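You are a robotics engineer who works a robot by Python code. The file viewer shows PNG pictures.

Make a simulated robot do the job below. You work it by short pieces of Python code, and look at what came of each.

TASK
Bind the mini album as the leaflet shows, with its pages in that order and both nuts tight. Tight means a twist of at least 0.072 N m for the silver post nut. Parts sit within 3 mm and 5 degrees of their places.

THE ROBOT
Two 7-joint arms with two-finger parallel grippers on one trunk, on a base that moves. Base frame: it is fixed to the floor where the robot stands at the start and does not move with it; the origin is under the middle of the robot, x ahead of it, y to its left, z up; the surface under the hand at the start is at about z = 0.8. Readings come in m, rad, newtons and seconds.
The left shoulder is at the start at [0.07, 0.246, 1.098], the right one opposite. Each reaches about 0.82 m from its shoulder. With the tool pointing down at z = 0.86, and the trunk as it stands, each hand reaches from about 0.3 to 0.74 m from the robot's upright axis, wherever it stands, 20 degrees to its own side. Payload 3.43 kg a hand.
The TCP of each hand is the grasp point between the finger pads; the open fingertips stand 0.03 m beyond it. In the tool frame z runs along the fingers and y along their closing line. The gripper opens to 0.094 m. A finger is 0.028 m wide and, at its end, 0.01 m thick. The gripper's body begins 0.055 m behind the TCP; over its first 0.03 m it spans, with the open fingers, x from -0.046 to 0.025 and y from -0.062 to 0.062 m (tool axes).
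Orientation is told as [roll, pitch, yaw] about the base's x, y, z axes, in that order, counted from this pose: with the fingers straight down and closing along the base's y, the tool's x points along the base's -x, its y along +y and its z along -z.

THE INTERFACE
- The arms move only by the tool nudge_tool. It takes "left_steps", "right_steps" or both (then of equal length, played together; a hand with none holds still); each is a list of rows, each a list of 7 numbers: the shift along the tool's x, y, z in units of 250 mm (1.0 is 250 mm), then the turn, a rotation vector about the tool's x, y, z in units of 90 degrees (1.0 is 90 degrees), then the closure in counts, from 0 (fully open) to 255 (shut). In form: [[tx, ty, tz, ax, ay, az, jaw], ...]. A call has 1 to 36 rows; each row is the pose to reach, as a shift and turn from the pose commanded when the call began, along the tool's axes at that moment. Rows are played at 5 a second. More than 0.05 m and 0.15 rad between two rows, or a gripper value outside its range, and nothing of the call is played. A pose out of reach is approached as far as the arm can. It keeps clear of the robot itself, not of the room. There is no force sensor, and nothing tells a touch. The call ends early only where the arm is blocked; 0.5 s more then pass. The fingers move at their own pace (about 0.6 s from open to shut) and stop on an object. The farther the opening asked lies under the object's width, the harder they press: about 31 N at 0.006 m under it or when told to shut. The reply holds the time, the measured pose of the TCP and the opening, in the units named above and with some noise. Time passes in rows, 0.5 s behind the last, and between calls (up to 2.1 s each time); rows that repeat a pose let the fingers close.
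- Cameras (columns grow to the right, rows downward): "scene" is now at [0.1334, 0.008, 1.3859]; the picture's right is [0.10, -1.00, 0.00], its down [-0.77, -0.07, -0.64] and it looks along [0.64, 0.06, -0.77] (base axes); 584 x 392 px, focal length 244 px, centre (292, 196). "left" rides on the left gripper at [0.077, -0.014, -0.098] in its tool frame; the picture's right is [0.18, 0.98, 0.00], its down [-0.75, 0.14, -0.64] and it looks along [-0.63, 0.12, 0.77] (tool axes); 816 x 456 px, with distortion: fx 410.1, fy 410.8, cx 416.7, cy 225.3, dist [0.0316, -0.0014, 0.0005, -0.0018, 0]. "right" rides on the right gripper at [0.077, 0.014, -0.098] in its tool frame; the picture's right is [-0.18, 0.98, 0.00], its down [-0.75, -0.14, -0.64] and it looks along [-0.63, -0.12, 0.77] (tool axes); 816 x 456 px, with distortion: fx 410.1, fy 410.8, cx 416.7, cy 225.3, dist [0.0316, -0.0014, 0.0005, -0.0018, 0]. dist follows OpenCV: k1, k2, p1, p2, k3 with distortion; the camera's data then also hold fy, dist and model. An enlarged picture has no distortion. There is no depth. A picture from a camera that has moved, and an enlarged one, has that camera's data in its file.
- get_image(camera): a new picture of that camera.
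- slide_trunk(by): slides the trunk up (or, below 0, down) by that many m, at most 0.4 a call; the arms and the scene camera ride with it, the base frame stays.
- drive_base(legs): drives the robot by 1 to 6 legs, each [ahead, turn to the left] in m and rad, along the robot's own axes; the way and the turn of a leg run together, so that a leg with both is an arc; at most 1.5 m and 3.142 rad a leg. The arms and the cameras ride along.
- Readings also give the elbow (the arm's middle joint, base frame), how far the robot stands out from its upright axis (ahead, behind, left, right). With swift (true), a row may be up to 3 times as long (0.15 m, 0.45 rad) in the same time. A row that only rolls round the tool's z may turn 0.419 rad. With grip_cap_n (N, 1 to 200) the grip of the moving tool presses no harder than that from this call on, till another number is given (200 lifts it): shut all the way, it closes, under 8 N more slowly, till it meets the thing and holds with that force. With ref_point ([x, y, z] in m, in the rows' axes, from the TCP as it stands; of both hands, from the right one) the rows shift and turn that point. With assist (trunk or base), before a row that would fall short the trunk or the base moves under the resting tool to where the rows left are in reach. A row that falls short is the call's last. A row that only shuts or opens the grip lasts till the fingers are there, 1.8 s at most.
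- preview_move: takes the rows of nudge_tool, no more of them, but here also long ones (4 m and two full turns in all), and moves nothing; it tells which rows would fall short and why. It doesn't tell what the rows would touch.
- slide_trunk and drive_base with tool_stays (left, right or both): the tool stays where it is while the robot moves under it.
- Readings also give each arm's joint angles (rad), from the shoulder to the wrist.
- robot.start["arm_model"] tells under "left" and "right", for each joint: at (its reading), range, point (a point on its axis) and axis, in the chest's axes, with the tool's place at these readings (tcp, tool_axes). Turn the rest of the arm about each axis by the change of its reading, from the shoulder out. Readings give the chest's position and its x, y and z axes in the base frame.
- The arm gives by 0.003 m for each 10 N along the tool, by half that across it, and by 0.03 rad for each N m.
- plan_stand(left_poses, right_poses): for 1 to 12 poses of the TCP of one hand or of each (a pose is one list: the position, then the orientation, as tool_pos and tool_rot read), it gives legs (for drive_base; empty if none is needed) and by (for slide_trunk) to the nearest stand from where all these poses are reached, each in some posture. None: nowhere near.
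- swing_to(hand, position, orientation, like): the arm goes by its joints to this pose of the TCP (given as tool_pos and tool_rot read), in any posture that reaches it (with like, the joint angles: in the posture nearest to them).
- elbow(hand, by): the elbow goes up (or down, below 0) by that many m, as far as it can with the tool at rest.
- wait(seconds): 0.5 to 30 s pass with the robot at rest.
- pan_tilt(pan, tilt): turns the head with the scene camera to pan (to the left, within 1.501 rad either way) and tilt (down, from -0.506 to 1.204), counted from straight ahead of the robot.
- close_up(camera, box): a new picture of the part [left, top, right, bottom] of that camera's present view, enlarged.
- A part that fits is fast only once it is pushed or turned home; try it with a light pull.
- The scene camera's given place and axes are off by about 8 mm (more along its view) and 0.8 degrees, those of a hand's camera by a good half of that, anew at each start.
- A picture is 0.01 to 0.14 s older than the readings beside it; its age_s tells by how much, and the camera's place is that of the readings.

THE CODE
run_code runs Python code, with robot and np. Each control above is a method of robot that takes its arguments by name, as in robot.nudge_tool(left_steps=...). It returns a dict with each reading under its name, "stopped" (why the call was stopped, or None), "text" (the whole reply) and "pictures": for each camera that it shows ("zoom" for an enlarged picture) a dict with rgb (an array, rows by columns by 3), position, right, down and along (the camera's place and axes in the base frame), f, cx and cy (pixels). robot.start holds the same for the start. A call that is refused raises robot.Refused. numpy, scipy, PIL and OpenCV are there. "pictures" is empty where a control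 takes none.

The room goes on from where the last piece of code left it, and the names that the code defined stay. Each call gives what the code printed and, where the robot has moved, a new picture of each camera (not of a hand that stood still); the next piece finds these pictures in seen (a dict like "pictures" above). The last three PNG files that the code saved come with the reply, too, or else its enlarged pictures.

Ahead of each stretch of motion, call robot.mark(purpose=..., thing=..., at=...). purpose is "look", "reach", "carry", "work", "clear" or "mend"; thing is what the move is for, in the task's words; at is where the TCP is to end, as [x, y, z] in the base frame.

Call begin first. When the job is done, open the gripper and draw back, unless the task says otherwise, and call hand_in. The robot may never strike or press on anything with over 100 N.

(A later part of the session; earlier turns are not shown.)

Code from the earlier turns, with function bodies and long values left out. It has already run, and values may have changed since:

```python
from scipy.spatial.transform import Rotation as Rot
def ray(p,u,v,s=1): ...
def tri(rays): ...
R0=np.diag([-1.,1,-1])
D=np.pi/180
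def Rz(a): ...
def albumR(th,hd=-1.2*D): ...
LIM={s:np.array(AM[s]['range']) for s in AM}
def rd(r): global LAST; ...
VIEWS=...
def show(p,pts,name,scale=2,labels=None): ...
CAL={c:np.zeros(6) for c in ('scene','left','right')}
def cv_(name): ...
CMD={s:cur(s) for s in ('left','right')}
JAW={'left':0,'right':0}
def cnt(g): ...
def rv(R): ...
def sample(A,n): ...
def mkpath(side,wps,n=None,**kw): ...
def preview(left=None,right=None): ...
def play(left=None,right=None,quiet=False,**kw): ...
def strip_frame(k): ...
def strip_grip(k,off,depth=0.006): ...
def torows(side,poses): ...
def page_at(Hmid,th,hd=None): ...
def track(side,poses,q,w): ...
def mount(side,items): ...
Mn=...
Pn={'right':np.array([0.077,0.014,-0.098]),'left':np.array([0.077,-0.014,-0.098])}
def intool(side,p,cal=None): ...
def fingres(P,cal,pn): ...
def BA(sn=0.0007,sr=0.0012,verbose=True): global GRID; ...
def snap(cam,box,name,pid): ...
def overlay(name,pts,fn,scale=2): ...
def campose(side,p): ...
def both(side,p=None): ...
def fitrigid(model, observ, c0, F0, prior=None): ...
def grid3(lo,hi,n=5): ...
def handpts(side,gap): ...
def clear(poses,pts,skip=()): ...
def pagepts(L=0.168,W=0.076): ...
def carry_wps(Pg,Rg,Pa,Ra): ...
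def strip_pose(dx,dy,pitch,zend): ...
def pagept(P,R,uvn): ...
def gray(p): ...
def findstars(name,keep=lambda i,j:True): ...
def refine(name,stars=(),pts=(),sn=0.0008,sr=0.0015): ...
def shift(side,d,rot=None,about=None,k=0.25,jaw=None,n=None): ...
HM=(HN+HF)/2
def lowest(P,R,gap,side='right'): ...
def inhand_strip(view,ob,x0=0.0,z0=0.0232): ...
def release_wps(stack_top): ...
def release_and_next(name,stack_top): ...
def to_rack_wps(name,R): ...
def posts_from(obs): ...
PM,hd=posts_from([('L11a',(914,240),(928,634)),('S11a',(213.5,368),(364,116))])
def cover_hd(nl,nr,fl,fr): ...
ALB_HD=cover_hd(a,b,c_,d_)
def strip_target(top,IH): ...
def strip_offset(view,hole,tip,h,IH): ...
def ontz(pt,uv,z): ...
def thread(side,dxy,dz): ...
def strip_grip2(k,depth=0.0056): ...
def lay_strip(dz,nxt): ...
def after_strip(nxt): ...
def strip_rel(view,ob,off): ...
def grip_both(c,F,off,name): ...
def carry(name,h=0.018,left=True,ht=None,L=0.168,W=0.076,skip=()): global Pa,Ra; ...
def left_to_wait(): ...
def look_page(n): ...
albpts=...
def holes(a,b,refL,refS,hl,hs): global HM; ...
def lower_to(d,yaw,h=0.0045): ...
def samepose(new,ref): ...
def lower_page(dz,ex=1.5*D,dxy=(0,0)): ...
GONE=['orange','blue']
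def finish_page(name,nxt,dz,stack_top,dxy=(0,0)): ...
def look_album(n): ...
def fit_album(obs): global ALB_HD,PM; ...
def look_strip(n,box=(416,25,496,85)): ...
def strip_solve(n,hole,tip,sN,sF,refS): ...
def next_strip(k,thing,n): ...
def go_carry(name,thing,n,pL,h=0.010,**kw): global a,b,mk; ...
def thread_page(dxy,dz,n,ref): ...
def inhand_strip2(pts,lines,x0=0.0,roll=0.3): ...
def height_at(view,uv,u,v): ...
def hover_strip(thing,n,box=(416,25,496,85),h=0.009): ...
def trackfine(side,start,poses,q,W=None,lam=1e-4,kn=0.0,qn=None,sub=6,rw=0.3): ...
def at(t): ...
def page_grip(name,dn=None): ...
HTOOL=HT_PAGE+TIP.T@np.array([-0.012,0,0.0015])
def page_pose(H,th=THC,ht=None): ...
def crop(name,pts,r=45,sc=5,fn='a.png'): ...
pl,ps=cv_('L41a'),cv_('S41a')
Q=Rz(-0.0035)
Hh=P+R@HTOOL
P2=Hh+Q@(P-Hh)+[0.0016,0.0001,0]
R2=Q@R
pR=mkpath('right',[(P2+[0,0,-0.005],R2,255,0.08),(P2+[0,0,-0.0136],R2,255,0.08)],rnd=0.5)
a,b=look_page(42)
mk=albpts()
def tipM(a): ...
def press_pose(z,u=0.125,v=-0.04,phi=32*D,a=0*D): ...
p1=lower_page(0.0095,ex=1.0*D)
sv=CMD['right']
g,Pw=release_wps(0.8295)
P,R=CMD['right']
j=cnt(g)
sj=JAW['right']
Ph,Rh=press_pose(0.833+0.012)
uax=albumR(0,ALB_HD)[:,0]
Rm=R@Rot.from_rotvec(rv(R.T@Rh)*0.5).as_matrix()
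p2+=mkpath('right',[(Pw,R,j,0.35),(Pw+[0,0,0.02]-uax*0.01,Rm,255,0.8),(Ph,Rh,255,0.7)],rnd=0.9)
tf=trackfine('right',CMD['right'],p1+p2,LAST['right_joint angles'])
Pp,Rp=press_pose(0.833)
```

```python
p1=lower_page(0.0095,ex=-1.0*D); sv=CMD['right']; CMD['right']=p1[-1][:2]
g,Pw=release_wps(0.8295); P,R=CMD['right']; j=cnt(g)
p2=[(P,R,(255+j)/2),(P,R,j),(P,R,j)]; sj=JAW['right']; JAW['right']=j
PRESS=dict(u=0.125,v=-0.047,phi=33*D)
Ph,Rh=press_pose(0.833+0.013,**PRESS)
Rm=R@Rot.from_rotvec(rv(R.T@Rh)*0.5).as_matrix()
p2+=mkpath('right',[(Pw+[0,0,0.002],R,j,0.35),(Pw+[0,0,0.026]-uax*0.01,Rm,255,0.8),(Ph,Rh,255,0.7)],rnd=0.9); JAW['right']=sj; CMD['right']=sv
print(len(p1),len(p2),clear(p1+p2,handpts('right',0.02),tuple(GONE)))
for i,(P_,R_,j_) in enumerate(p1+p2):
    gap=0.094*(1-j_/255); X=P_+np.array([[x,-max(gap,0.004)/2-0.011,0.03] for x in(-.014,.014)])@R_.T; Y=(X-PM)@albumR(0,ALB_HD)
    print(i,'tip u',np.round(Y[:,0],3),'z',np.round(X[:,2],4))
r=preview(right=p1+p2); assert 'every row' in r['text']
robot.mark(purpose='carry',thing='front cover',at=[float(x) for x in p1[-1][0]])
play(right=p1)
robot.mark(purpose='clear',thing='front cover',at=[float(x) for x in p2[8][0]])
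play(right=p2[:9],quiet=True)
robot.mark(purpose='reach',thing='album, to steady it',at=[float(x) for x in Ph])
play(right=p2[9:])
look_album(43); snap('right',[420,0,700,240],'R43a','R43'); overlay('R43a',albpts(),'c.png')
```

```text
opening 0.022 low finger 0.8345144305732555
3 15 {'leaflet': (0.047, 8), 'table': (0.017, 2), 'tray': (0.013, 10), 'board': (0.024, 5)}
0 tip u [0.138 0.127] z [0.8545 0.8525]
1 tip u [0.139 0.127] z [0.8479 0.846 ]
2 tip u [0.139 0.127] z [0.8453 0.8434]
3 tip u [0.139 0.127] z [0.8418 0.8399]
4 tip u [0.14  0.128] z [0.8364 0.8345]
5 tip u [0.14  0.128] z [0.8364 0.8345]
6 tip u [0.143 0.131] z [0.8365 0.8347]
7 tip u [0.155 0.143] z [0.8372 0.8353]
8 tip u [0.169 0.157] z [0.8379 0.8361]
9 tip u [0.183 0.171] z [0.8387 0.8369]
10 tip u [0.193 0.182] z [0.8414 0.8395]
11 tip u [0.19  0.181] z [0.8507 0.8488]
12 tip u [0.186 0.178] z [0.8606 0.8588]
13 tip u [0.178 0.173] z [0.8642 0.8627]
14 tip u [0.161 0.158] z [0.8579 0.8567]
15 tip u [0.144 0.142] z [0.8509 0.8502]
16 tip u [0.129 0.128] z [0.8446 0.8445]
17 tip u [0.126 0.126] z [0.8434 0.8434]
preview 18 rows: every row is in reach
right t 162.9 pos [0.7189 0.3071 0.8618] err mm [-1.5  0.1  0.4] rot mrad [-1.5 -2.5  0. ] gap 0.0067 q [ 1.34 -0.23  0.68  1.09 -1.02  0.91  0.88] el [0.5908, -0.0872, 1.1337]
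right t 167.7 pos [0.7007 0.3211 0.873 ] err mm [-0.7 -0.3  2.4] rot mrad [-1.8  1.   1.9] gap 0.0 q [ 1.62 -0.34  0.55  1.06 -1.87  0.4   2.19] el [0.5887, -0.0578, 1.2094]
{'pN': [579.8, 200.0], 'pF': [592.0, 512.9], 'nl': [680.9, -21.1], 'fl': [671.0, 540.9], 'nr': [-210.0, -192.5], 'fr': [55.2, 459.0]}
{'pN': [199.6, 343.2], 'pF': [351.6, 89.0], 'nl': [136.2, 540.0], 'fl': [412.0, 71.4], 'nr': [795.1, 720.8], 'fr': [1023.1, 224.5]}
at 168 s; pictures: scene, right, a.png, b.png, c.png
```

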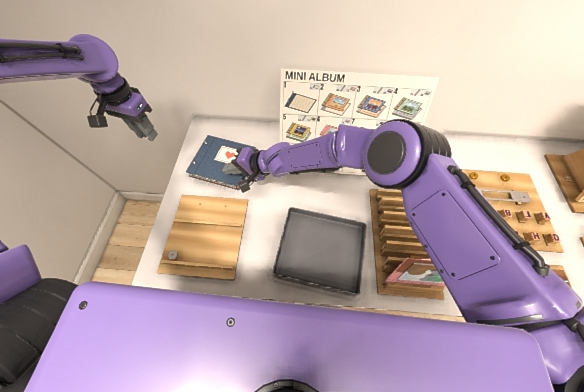

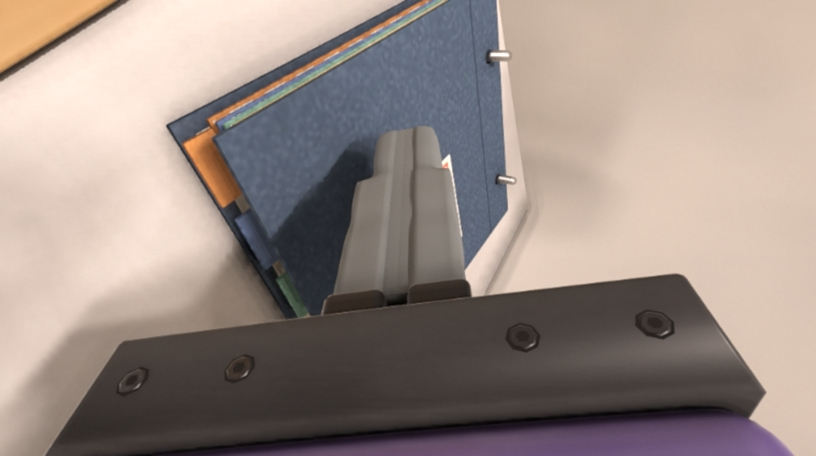

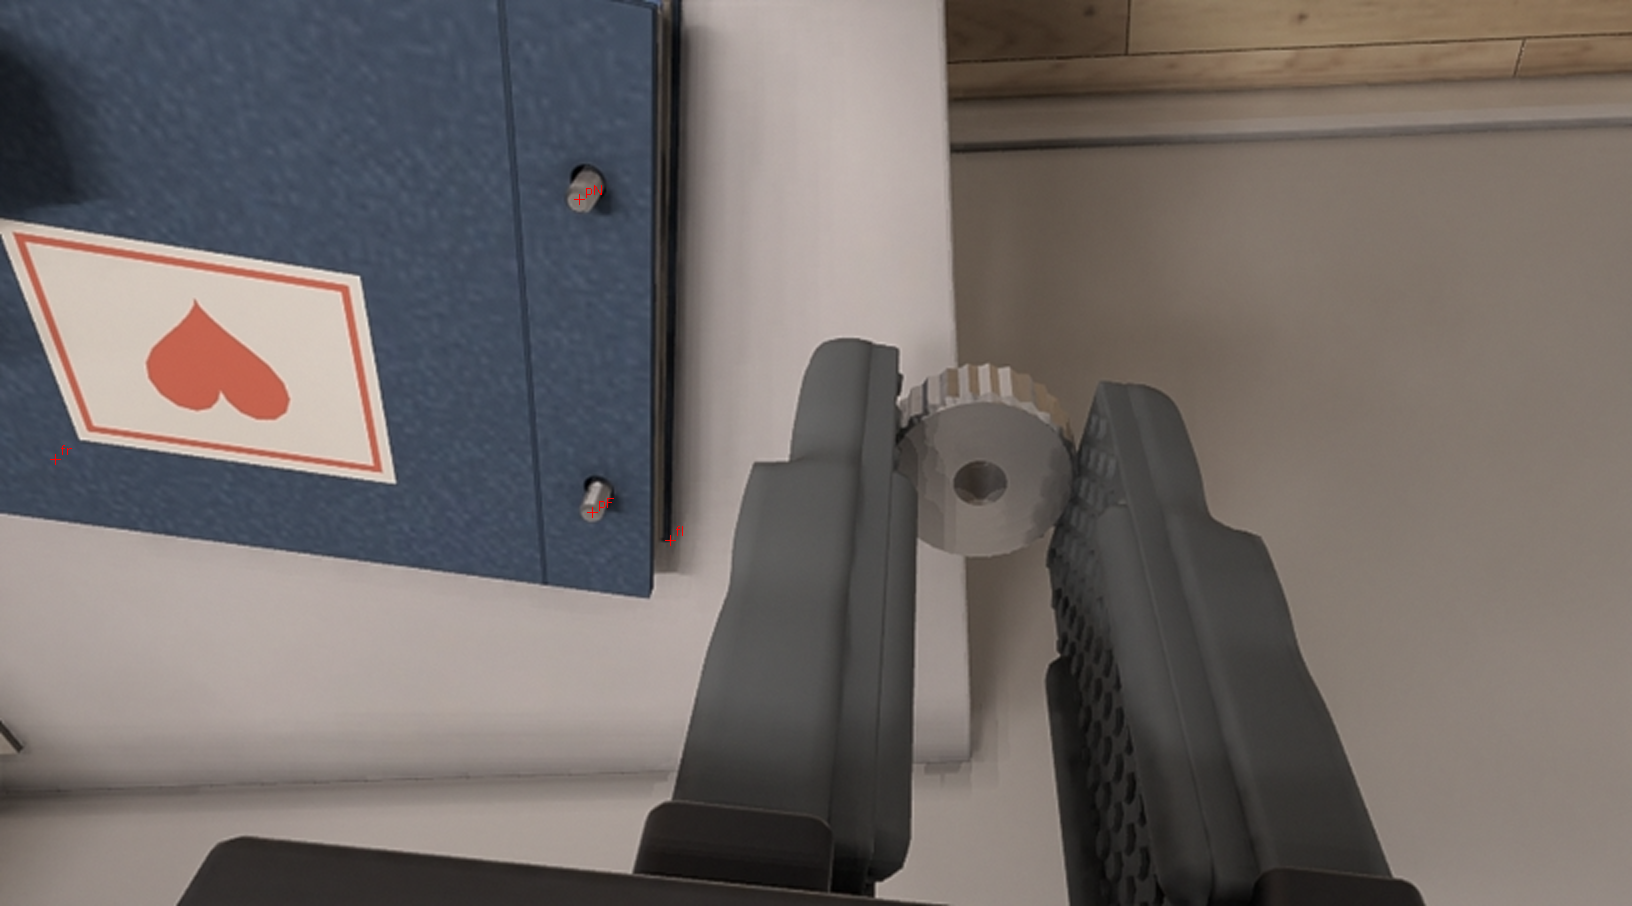

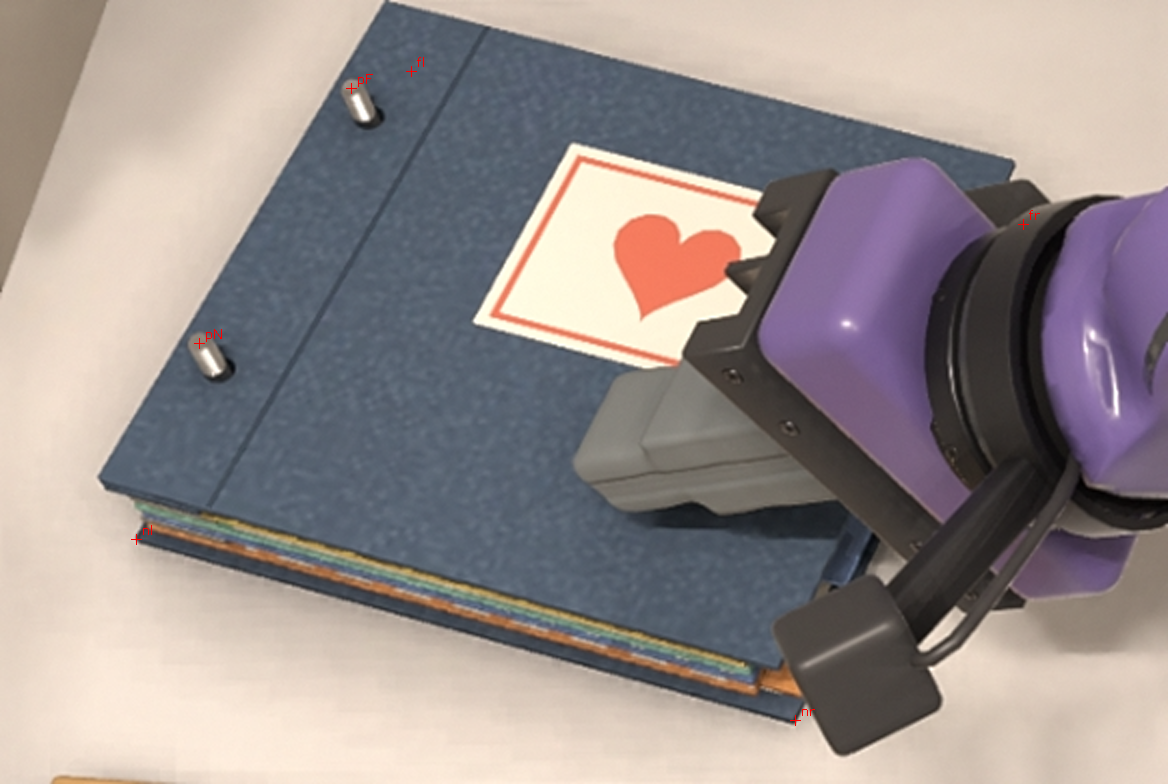

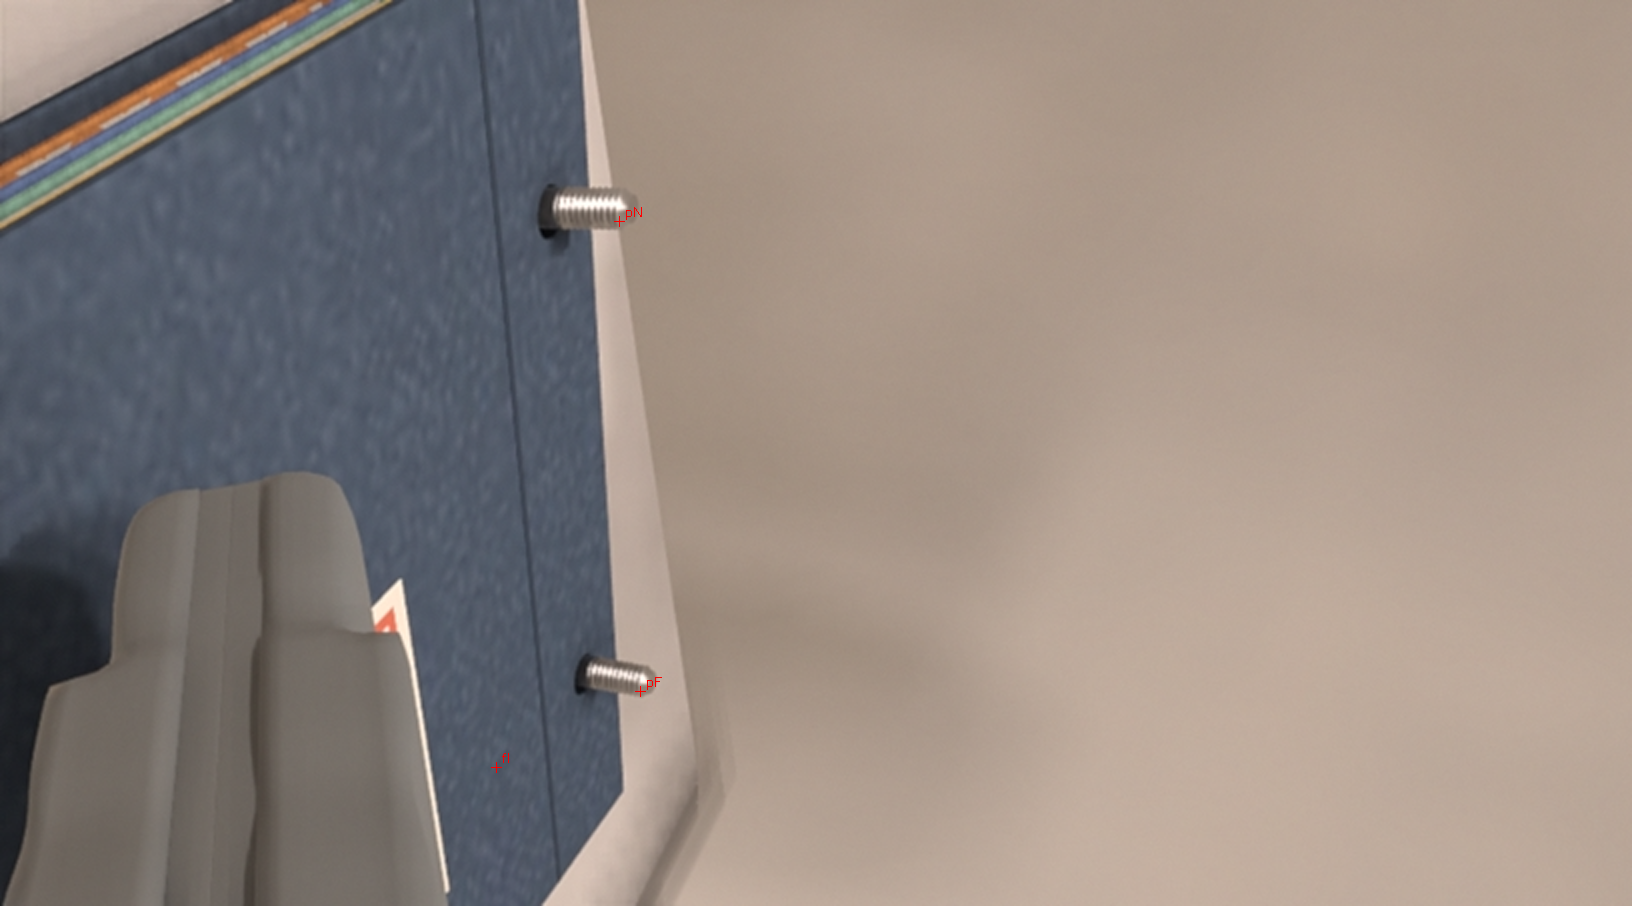

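```python
both('right'); both('left')
snap('left',[370,110,490,235],'L43n','L43')
snap('left',[255,55,315,100],'L43p','L43')
snap('right',[475,35,535,80],'R43p','R43')
show(VIEWS['L43n'],np.zeros((0,2)),'a.png',2,[]); show(VIEWS['L43p'],np.zeros((0,2)),'b.png',1,[]); show(VIEWS['R43p'],np.zeros((0,2)),'c.png',1,[])
print(CAL)
```

```text
right reading-cmd [-0.7 -0.3  2.4] [-1.8  1.   1.9] cam-cmd [-0.6  2.   3.7] [-0.5  0.1  1.3]
left reading-cmd [-1.6  2.  -1.7] [-2.2 -5.9 -5.1] cam-cmd [-0.7  0.4 -0.9] [-1.7 -5.8 -4.3]
{'scene': array([ 0.001 ,  0.0048,  0.0018,  0.0108,  0.0052, -0.0073]), 'left': array([-0.0048, -0.0031,  0.004 ,  0.0028,  0.0041,  0.0106]), 'right': array([ 0.002 ,  0.0013, -0.0022,  0.0062, -0.0015, -0.0017])}
at 168 s; pictures: a.png, b.png, c.png
```

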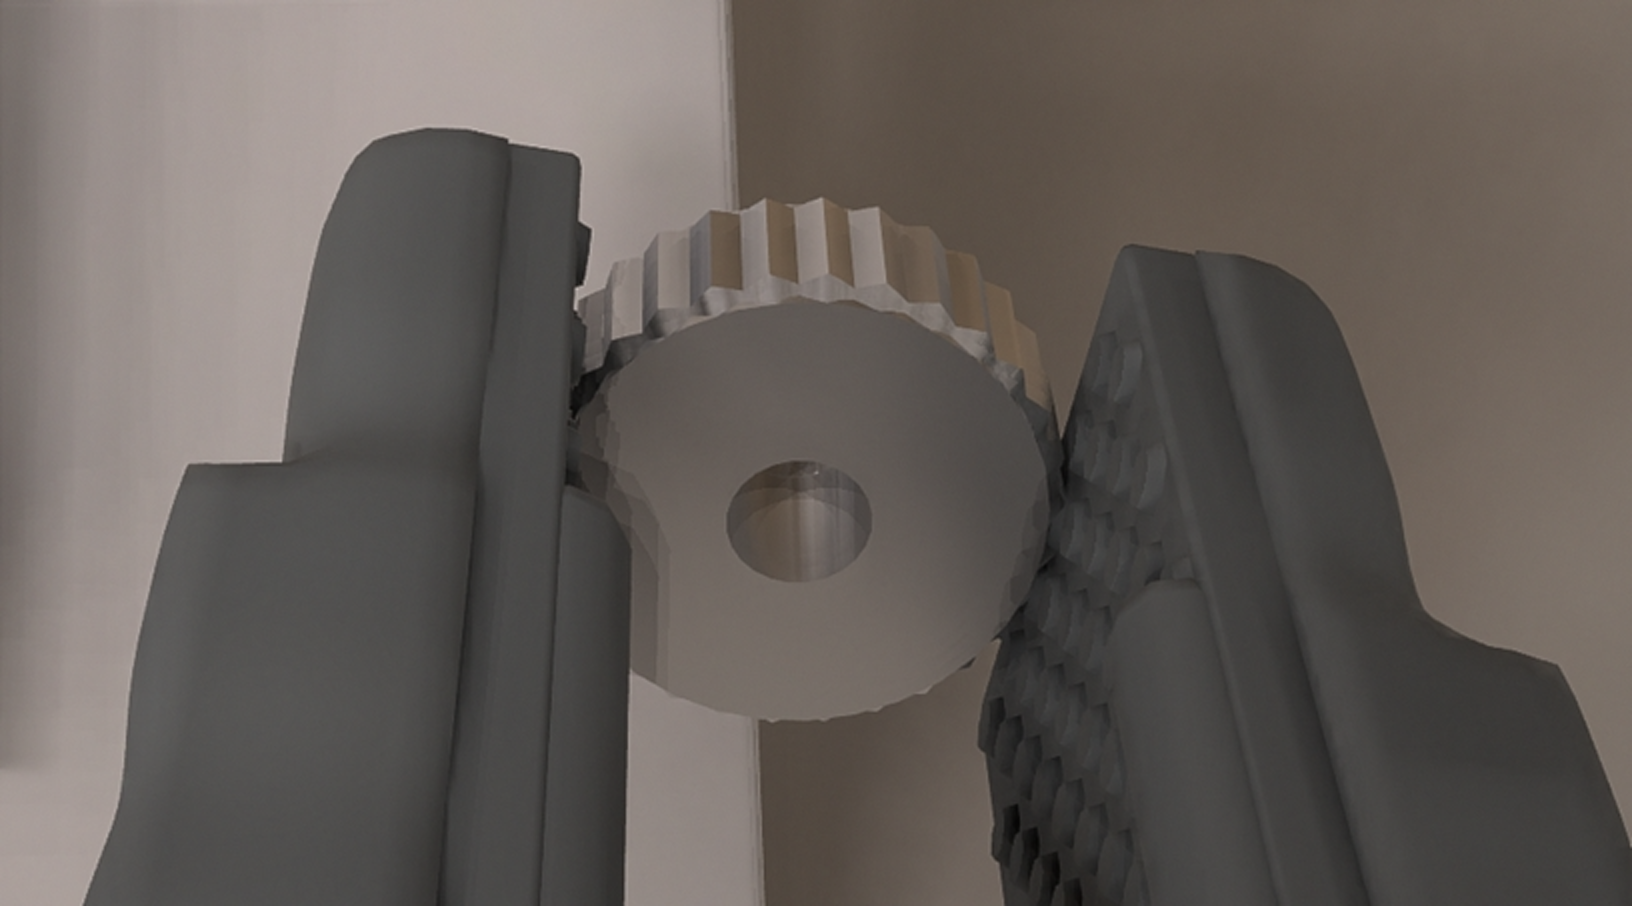

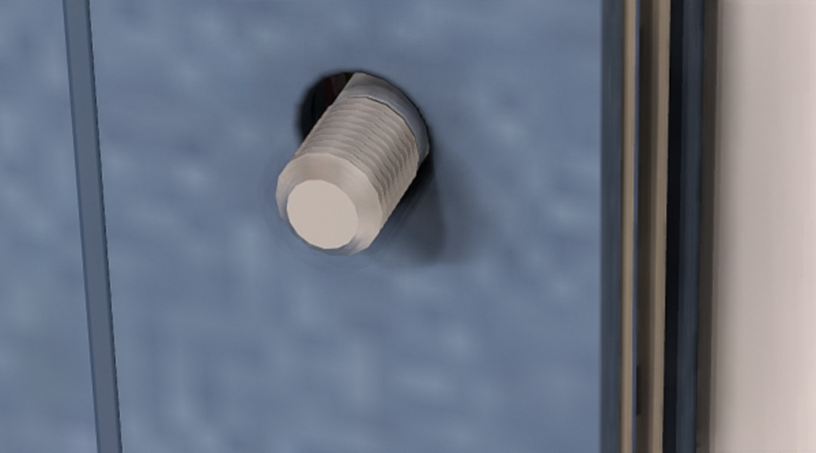

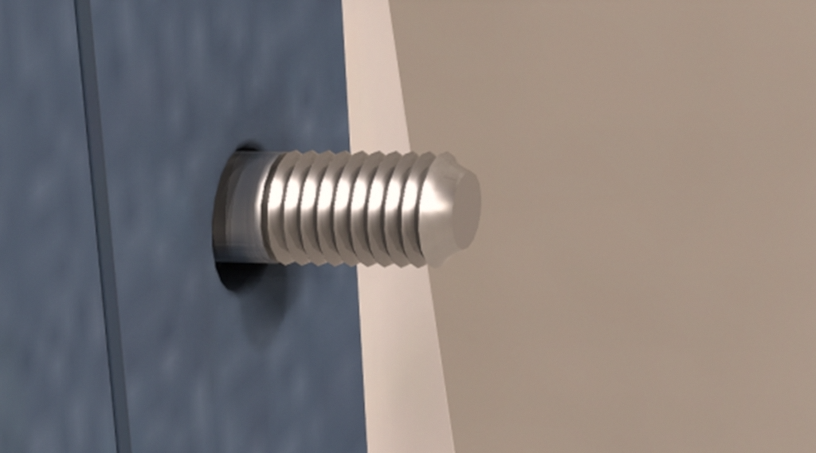

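```python
mk=albpts()
refine('L43a',[],[(mk['pN'],(580,203)),(mk['pF'],(592,513)),(mk['fl'],(671,541))])
refine('S43a',[],[(mk['pN'],(199,342)),(mk['pF'],(352,87)),(mk['nl'],(137,539)),(mk['nr'],(795,720))])
pl,ps=cv_('L43a'),cv_('S43a'); A=albumR(0,ALB_HD); FE={}
for k,l,s in [('labN',(360,277),(473,322)),('labF',(396,484),(571,143)),('heart',(195,298),(641,320)),('cfl',(651,597),(385,1))]:
    H,e=tri([ray(pl,*l,2),ray(ps,*s,2)]); FE[k]=H; print(k,np.round(H,4),np.round((H-PM)@A*1e3,1),round(e[0]*2e3,2))
print('post from L43p', ontz(cv_('L43p'),(322*2,214*2),PM[2])-mk['pN'])
snap('right',[140,0,560,330],'R43w','R43')
print(overlay('R43w',{**mk,**FE},'a.png'))
pt=intool('left',VIEWS['L43n'])
for z in (0.020,0.0222,0.024):
    X=[ontz(pt,uv,z) for uv in [(799,521),(726,521),(872,521),(799,461),(799,582),(815,299),(785,720)]]
    print(z,np.round(X[0]*1e3,2),'hole',np.round(np.linalg.norm(X[1]-X[2])*1e3,2),np.round(np.linalg.norm(X[3]-X[4])*1e3,2),'top',np.round(np.linalg.norm(X[5]-X[6])*1e3,2),np.round((X[5]+X[6])/2*1e3,2))
print(Pn,Mn)
```

```text
L43a 3 noise [-0.6  0.1  0.4  0.  -0.2  0. ] rms px 0.28
S43a 4 noise [ 0.1 -0.  -0.1 -0.1  0.3  0.3] rms px 0.24
labN [0.7408 0.409  0.832 ] [ 55.   -9.9 -11.7] 0.03
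labF [0.8005 0.4075 0.8322] [ 55.   49.8 -11.5] 0.01
heart [0.7527 0.3686 0.8315] [ 95.1   3.  -12.2] 0.66
cfl [0.8323 0.4746 0.8313] [-13.   79.8 -12.4] 0.42
post from L43p [ 0.0001 -0.0006  0.    ]
{'pN': [1244.3, 160.1], 'pF': [1259.7, 501.8], 'nl': [1081.8, -52.9], 'fl': [1154.8, 557.5], 'nr': [309.9, 363.0], 'fr': [750.7, 1071.0], 'labN': [1081.5, 428.5], 'labF': [1117.4, 652.7], 'heart': [981.4, 600.4], 'cfl': [1241.5, 579.2]}
0.02 [ 2.52 -0.54 20.  ] hole 6.62 6.56 top 22.76 [ 2.53 -0.54 20.  ]
0.0222 [ 1.09 -0.19 22.2 ] hole 6.75 6.69 top 23.2 [ 1.1  -0.18 22.2 ]
0.024 [-0.08  0.1  24.  ] hole 6.85 6.79 top 23.57 [-0.07  0.11 24.  ]
{'right': array([ 0.077,  0.014, -0.098]), 'left': array([ 0.077, -0.014, -0.098])} {'right': array([[-0.184 , -0.754 , -0.6305],
       [ 0.983 , -0.141 , -0.118 ],
       [ 0.    , -0.6415,  0.7672]]), 'left': array([[ 0.184 , -0.754 , -0.6305],
       [ 0.983 ,  0.141 ,  0.118 ],
       [ 0.    , -0.6415,  0.7672]])}
at 168 s; pictures: a.png
```

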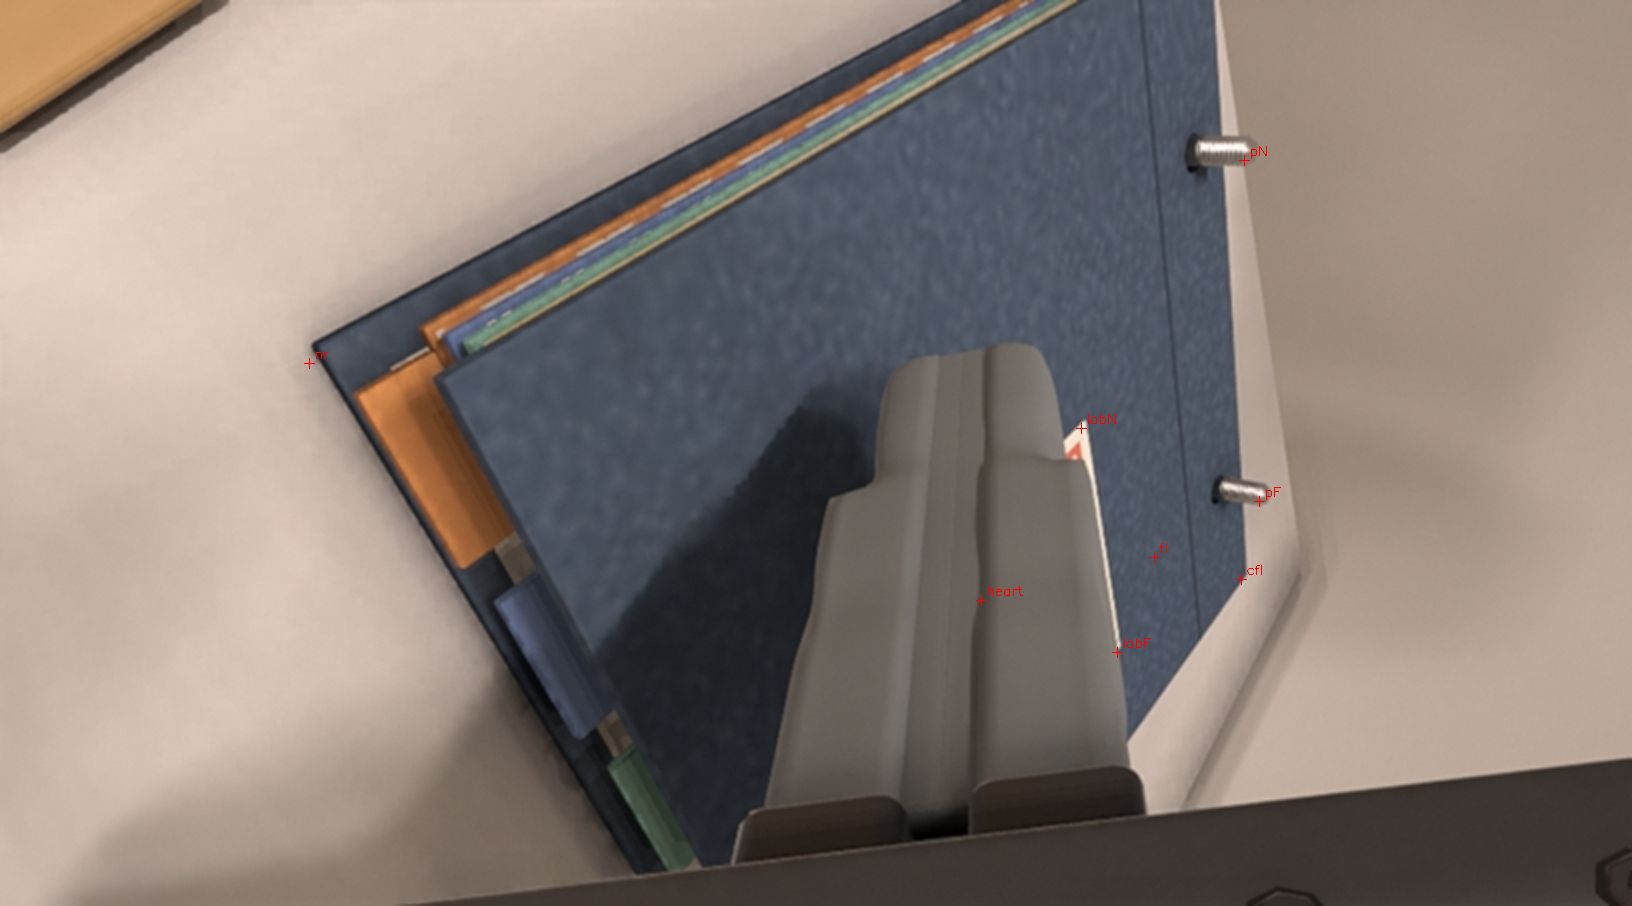

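```python
ZC=0.8314
cnr=PM+A@[0.167,-0.08,ZC-PM[2]]
refine('R43w',[],[(mk['pN'],(1254,151)),(mk['pF'],(1267,495)),(FE['labN'],(1087,421)),(mk['nr'],(313,343)),(FE['cfl'],(1246,577))],sn=0.003,sr=0.005)
print(overlay('R43w',{**mk,**FE,'cnr':cnr},'a.png'))
def tool_from_view(side,name):
    p=cv_(name); t=intool(side,VIEWS[name]); Mw=np.c_[p['right'],p['down'],p['along']]; Mt=np.c_[t['right'],t['down'],t['along']]
    R=Mw@Mt.T; return np.array(p['position'])-R@np.array(t['position']),R
Pv,Rv=tool_from_view('right','R43w'); print('vision - cmd',np.round((Pv-CMD['right'][0])*1e3,1),np.round(rv(Rv@CMD['right'][1].T)*1e3,1))
print('tip z by vision',(Pv+Rv@[0,-0.0105,0.029])[2])
# left arm strokes
Rdown=lambda yaw: Rz(yaw)@R0
print(R0, CMD['left'], LAST['left_joint angles'], LIM['left'])
for k in ('pN','pF'):
    Pt=mk[k]+[0,0,0.035]
    p=mkpath('left',[(Pt,Rdown(0),255)])
    tf=trackfine('left',CMD['left'],p,LAST['left_joint angles']); q=tf[-1][0]; print(k,np.round(q,2),np.round(tf[-1][1],3))
    for sg in (1,-1):
        ps=[(Pt,Rdown(sg*a*D),255) for a in range(10,181,10)]
        t2=trackfine('left',(Pt,Rdown(0)),ps,q); print(sg,np.round(t2[-1][0],2),np.round(t2[-1][1],3))
```

```text
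R43w 5 noise [ 2.  -0.8 -1.3 -2.6 -2.1  3.5] rms px 0.52
{'pN': [1253.5, 151.3], 'pF': [1266.0, 496.9], 'nl': [1090.8, -63.4], 'fl': [1159.5, 553.5], 'nr': [312.8, 343.1], 'fr': [752.2, 1066.0], 'labN': [1088.5, 420.3], 'labF': [1122.8, 647.4], 'heart': [987.4, 592.3], 'cfl': [1246.7, 575.5], 'cnr': [441.9, 375.7]}
vision - cmd [1.3 1.3 2.4] [-3.1 -2.   4.7]
tip z by vision 0.8483100590862575
[[-1.  0.  0.]
 [ 0.  1.  0.]
 [ 0.  0. -1.]] (array([0.69 , 0.545, 0.99 ]), array([[-0.9997,  0.0259,  0.    ],
       [ 0.0259,  0.9997,  0.    ],
       [ 0.    ,  0.    , -1.    ]])) [2.332, 0.799, 0.234, 1.456, -0.546, -1.18, 0.216] [[-1.1519  2.9671]
 [-0.4014  2.5656]
 [-2.5656  2.5656]
 [ 0.0349  2.5133]
 [-2.8623  2.8623]
 [-2.8623  2.8623]
 [-3.002   3.002 ]]
pN [ 2.02  0.61  0.32  1.44 -0.62 -0.88  0.33] [0.465 0.467 1.298]
1 [ 2.05  0.11 -0.22  1.44  0.44 -0.72  2.77] [0.522 0.355 1.324]
-1 [ 1.75  0.9   0.87  1.44 -1.03 -1.21 -2.53] [0.423 0.516 1.235]
pF [ 1.76  0.44  0.48  0.94 -0.39 -1.12  0.25] [0.509 0.427 1.243]
1 [ 1.82  0.14 -0.1   0.94  0.36 -1.02  3.  ] [0.537 0.363 1.26 ]
-1 [ 1.57  0.61  1.01  0.94 -0.84 -1.33 -2.69] [0.486 0.46  1.203]
at 168 s; pictures: a.png
```

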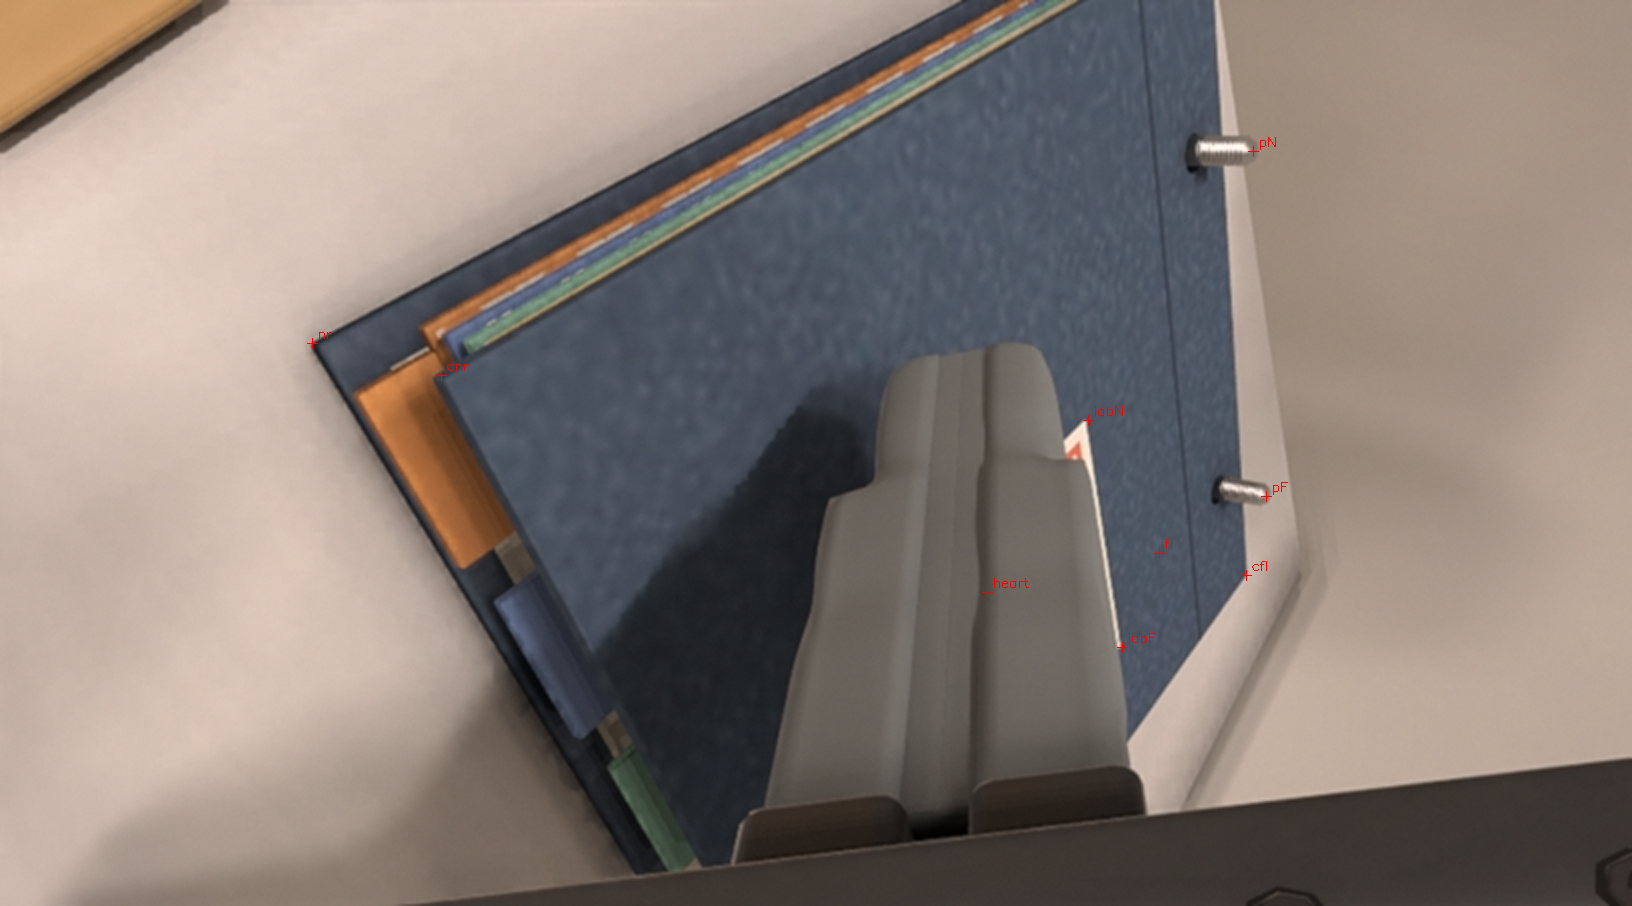

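```python
t=intool('right',VIEWS['R43w'])
for uv in [(876,470),(879,420),(886,385),(897,367),(915,359),(937,356),(985,349),(1010,343),(1035,350),(1050,385),(1060,450),(828,500),(763,808)]:
    o,d=ray(t,*uv,2); out=[]
    for x in (0.014,0.010):
        X=o+d*(x-o[0])/d[0]; out+= [np.round(X*1e3,1), round((Pv+Rv@X)[2],4)]
    print(uv,out)
NUT=np.array([0.0011,-0.0002,0.0322])  # centre of nut's underside in tool frame
Y0=65*D; Rn=Rdown(Y0); Pn1=mk['pN']+[0,0,0.008]-Rn@NUT
pL=mkpath('left',[(Pn1+[0,0.005,0.035],Rn,255),(Pn1+[0,0,0.008],Rn,255,0.5),(Pn1,Rn,255,0.2)])
print(len(pL),Pn1); r=preview(left=pL)
Pp,Rp=press_pose(ZC-0.002,**PRESS)
Xr=Pp+handpts('right',0)@Rp.T
from scipy.spatial import cKDTree
T=cKDTree(Xr)
for k in ('pN','pF'):
    print(k,min(T.query(mk[k]+[0,0,0.02]+handpts('left',0.036)@Rdown(y*D).T)[0].min() for y in range(0,360,10)))
```

```text
(876, 470) [array([14. , -9.1,  5.3]), np.float64(0.8625), array([ 10. , -10.7,  12. ]), np.float64(0.8575)]
(879, 420) [array([14. , -9.6, 16.3]), np.float64(0.8559), array([ 10. , -11.3,  23.7]), np.float64(0.8505)]
(886, 385) [array([14. , -9.5, 24.8]), np.float64(0.8514), array([ 10. , -11.1,  32.7]), np.float64(0.8458)]
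(897, 367) [array([14. , -8.4, 29.1]), np.float64(0.85), array([10. , -9.9, 37.3]), np.float64(0.8442)]
(915, 359) [array([14. , -6.2, 30.5]), np.float64(0.8511), array([10. , -7.6, 38.8]), np.float64(0.8454)]
(937, 356) [array([14. , -3.3, 30.3]), np.float64(0.8536), array([10. , -4.5, 38.6]), np.float64(0.848)]
(985, 349) [array([14. ,  2.8, 29.9]), np.float64(0.8589), array([10. ,  2. , 38.2]), np.float64(0.8537)]
(1010, 343) [array([14. ,  6. , 30.4]), np.float64(0.8613), array([10. ,  5.4, 38.7]), np.float64(0.8563)]
(1035, 350) [array([14. ,  9.1, 27.4]), np.float64(0.8656), array([10. ,  8.6, 35.5]), np.float64(0.8608)]
(1050, 385) [array([14. , 10.6, 17.9]), np.float64(0.872), array([10. , 10.2, 25.4]), np.float64(0.8676)]
(1060, 450) [array([14. , 11.1,  3.4]), np.float64(0.8804), array([10. , 10.8, 10. ]), np.float64(0.8766)]
(828, 500) [array([ 14. , -14. ,   0.7]), np.float64(0.8608), array([ 10. , -15.9,   7.2]), np.float64(0.8557)]
(763, 808) [array([ 14. , -14.1, -42.1]), np.float64(0.8842), array([ 10. , -16. , -38.4]), np.float64(0.8806)]
14 [0.7104 0.4659 0.8839]
preview 14 rows: every row is in reach
pN 0.053231533602099
pF 0.05827701784532153
at 168 s; pictures: scene
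```

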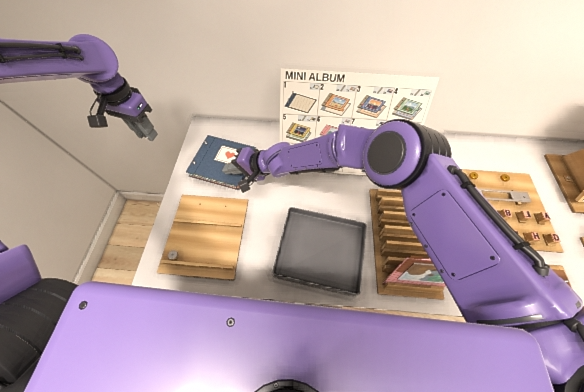

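```python
P,R=CMD['right']
pR=mkpath('right',[(P+[0,0,-0.012],R,255,0.12),(P+[0,0,-0.018],R,255,0.05)],n=len(pL),rnd=0.6)
robot.mark(purpose='carry',thing='silver post nut',at=[float(x) for x in Pn1])
play(left=pL,right=pR); both('left'); both('right')
snap('right',[140,0,600,330],'R44w','R44'); snap('right',[480,5,590,100],'R44n','R44'); snap('left',[170,0,700,330],'L44w','L44')
allp={**albpts(),**FE,'cnr':cnr}
print(overlay('R44w',allp,'a.png')); print(overlay('R44n',allp,'b.png')); print(overlay('L44w',allp,'c.png'))
```

```text
left t 171.0 pos [0.7098 0.4647 0.8838] err mm [-0.6 -1.2 -0.1] rot mrad [-6.2 -3.7 -6.5] gap 0.0233 q [ 2.08  0.43  0.11  1.45 -0.29 -0.77  1.23] el [0.4854, 0.4314, 1.3221]
right t 171.0 pos [0.7032 0.321  0.8541] err mm [ 1.8 -0.4  1.5] rot mrad [ 0.1 -1.  -0.1] gap 0.0 q [ 1.52 -0.32  0.59  0.98 -2.01  0.38  2.25] el [0.5914, -0.0623, 1.1818]
left reading-cmd [-0.6 -1.2 -0.1] [-6.2 -3.7 -6.5] cam-cmd [-0.6 -0.3 -0.3] [-5.4 -2.8 -4. ]
right reading-cmd [ 1.8 -0.4  1.5] [ 0.1 -1.  -0.1] cam-cmd [0.9 1.3 0.6] [ 0.5  0.4 -0.2]
{'pN': [1293.0, 151.9], 'pF': [1289.2, 509.4], 'nl': [1119.4, -71.8], 'fl': [1167.0, 565.7], 'nr': [356.0, 370.5], 'fr': [775.0, 1111.1], 'labN': [1124.7, 434.9], 'labF': [1147.9, 668.2], 'heart': [1026.6, 617.6], 'cfl': [1260.1, 588.6], 'cnr': [512.6, 409.2]}
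{'pN': [913.3, 484.5], 'pF': [899.9, 1730.7], 'nl': [308.1, -295.4], 'fl': [473.8, 1927.0], 'nr': [-2353.3, 1246.4], 'fr': [-892.9, 3828.4], 'labN': [326.3, 1471.0], 'labF': [407.3, 2284.1], 'heart': [-15.6, 2107.9], 'cfl': [798.5, 2006.7], 'cnr': [-1807.5, 1381.5]}
{'pN': [788.1, 427.2], 'pF': [220.5, 547.8], 'nl': [1025.8, 327.0], 'fl': [153.9, 517.7], 'nr': [779.8, -2156.6], 'fr': [-1030.8, -1164.0], 'labN': [410.5, 27.9], 'labF': [-39.4, 153.5], 'heart': [108.5, -386.8], 'cfl': [81.9, 609.5], 'cnr': [790.2, -2971.2]}
at 171 s; pictures: scene, right, left, a.png, b.png, c.png
```

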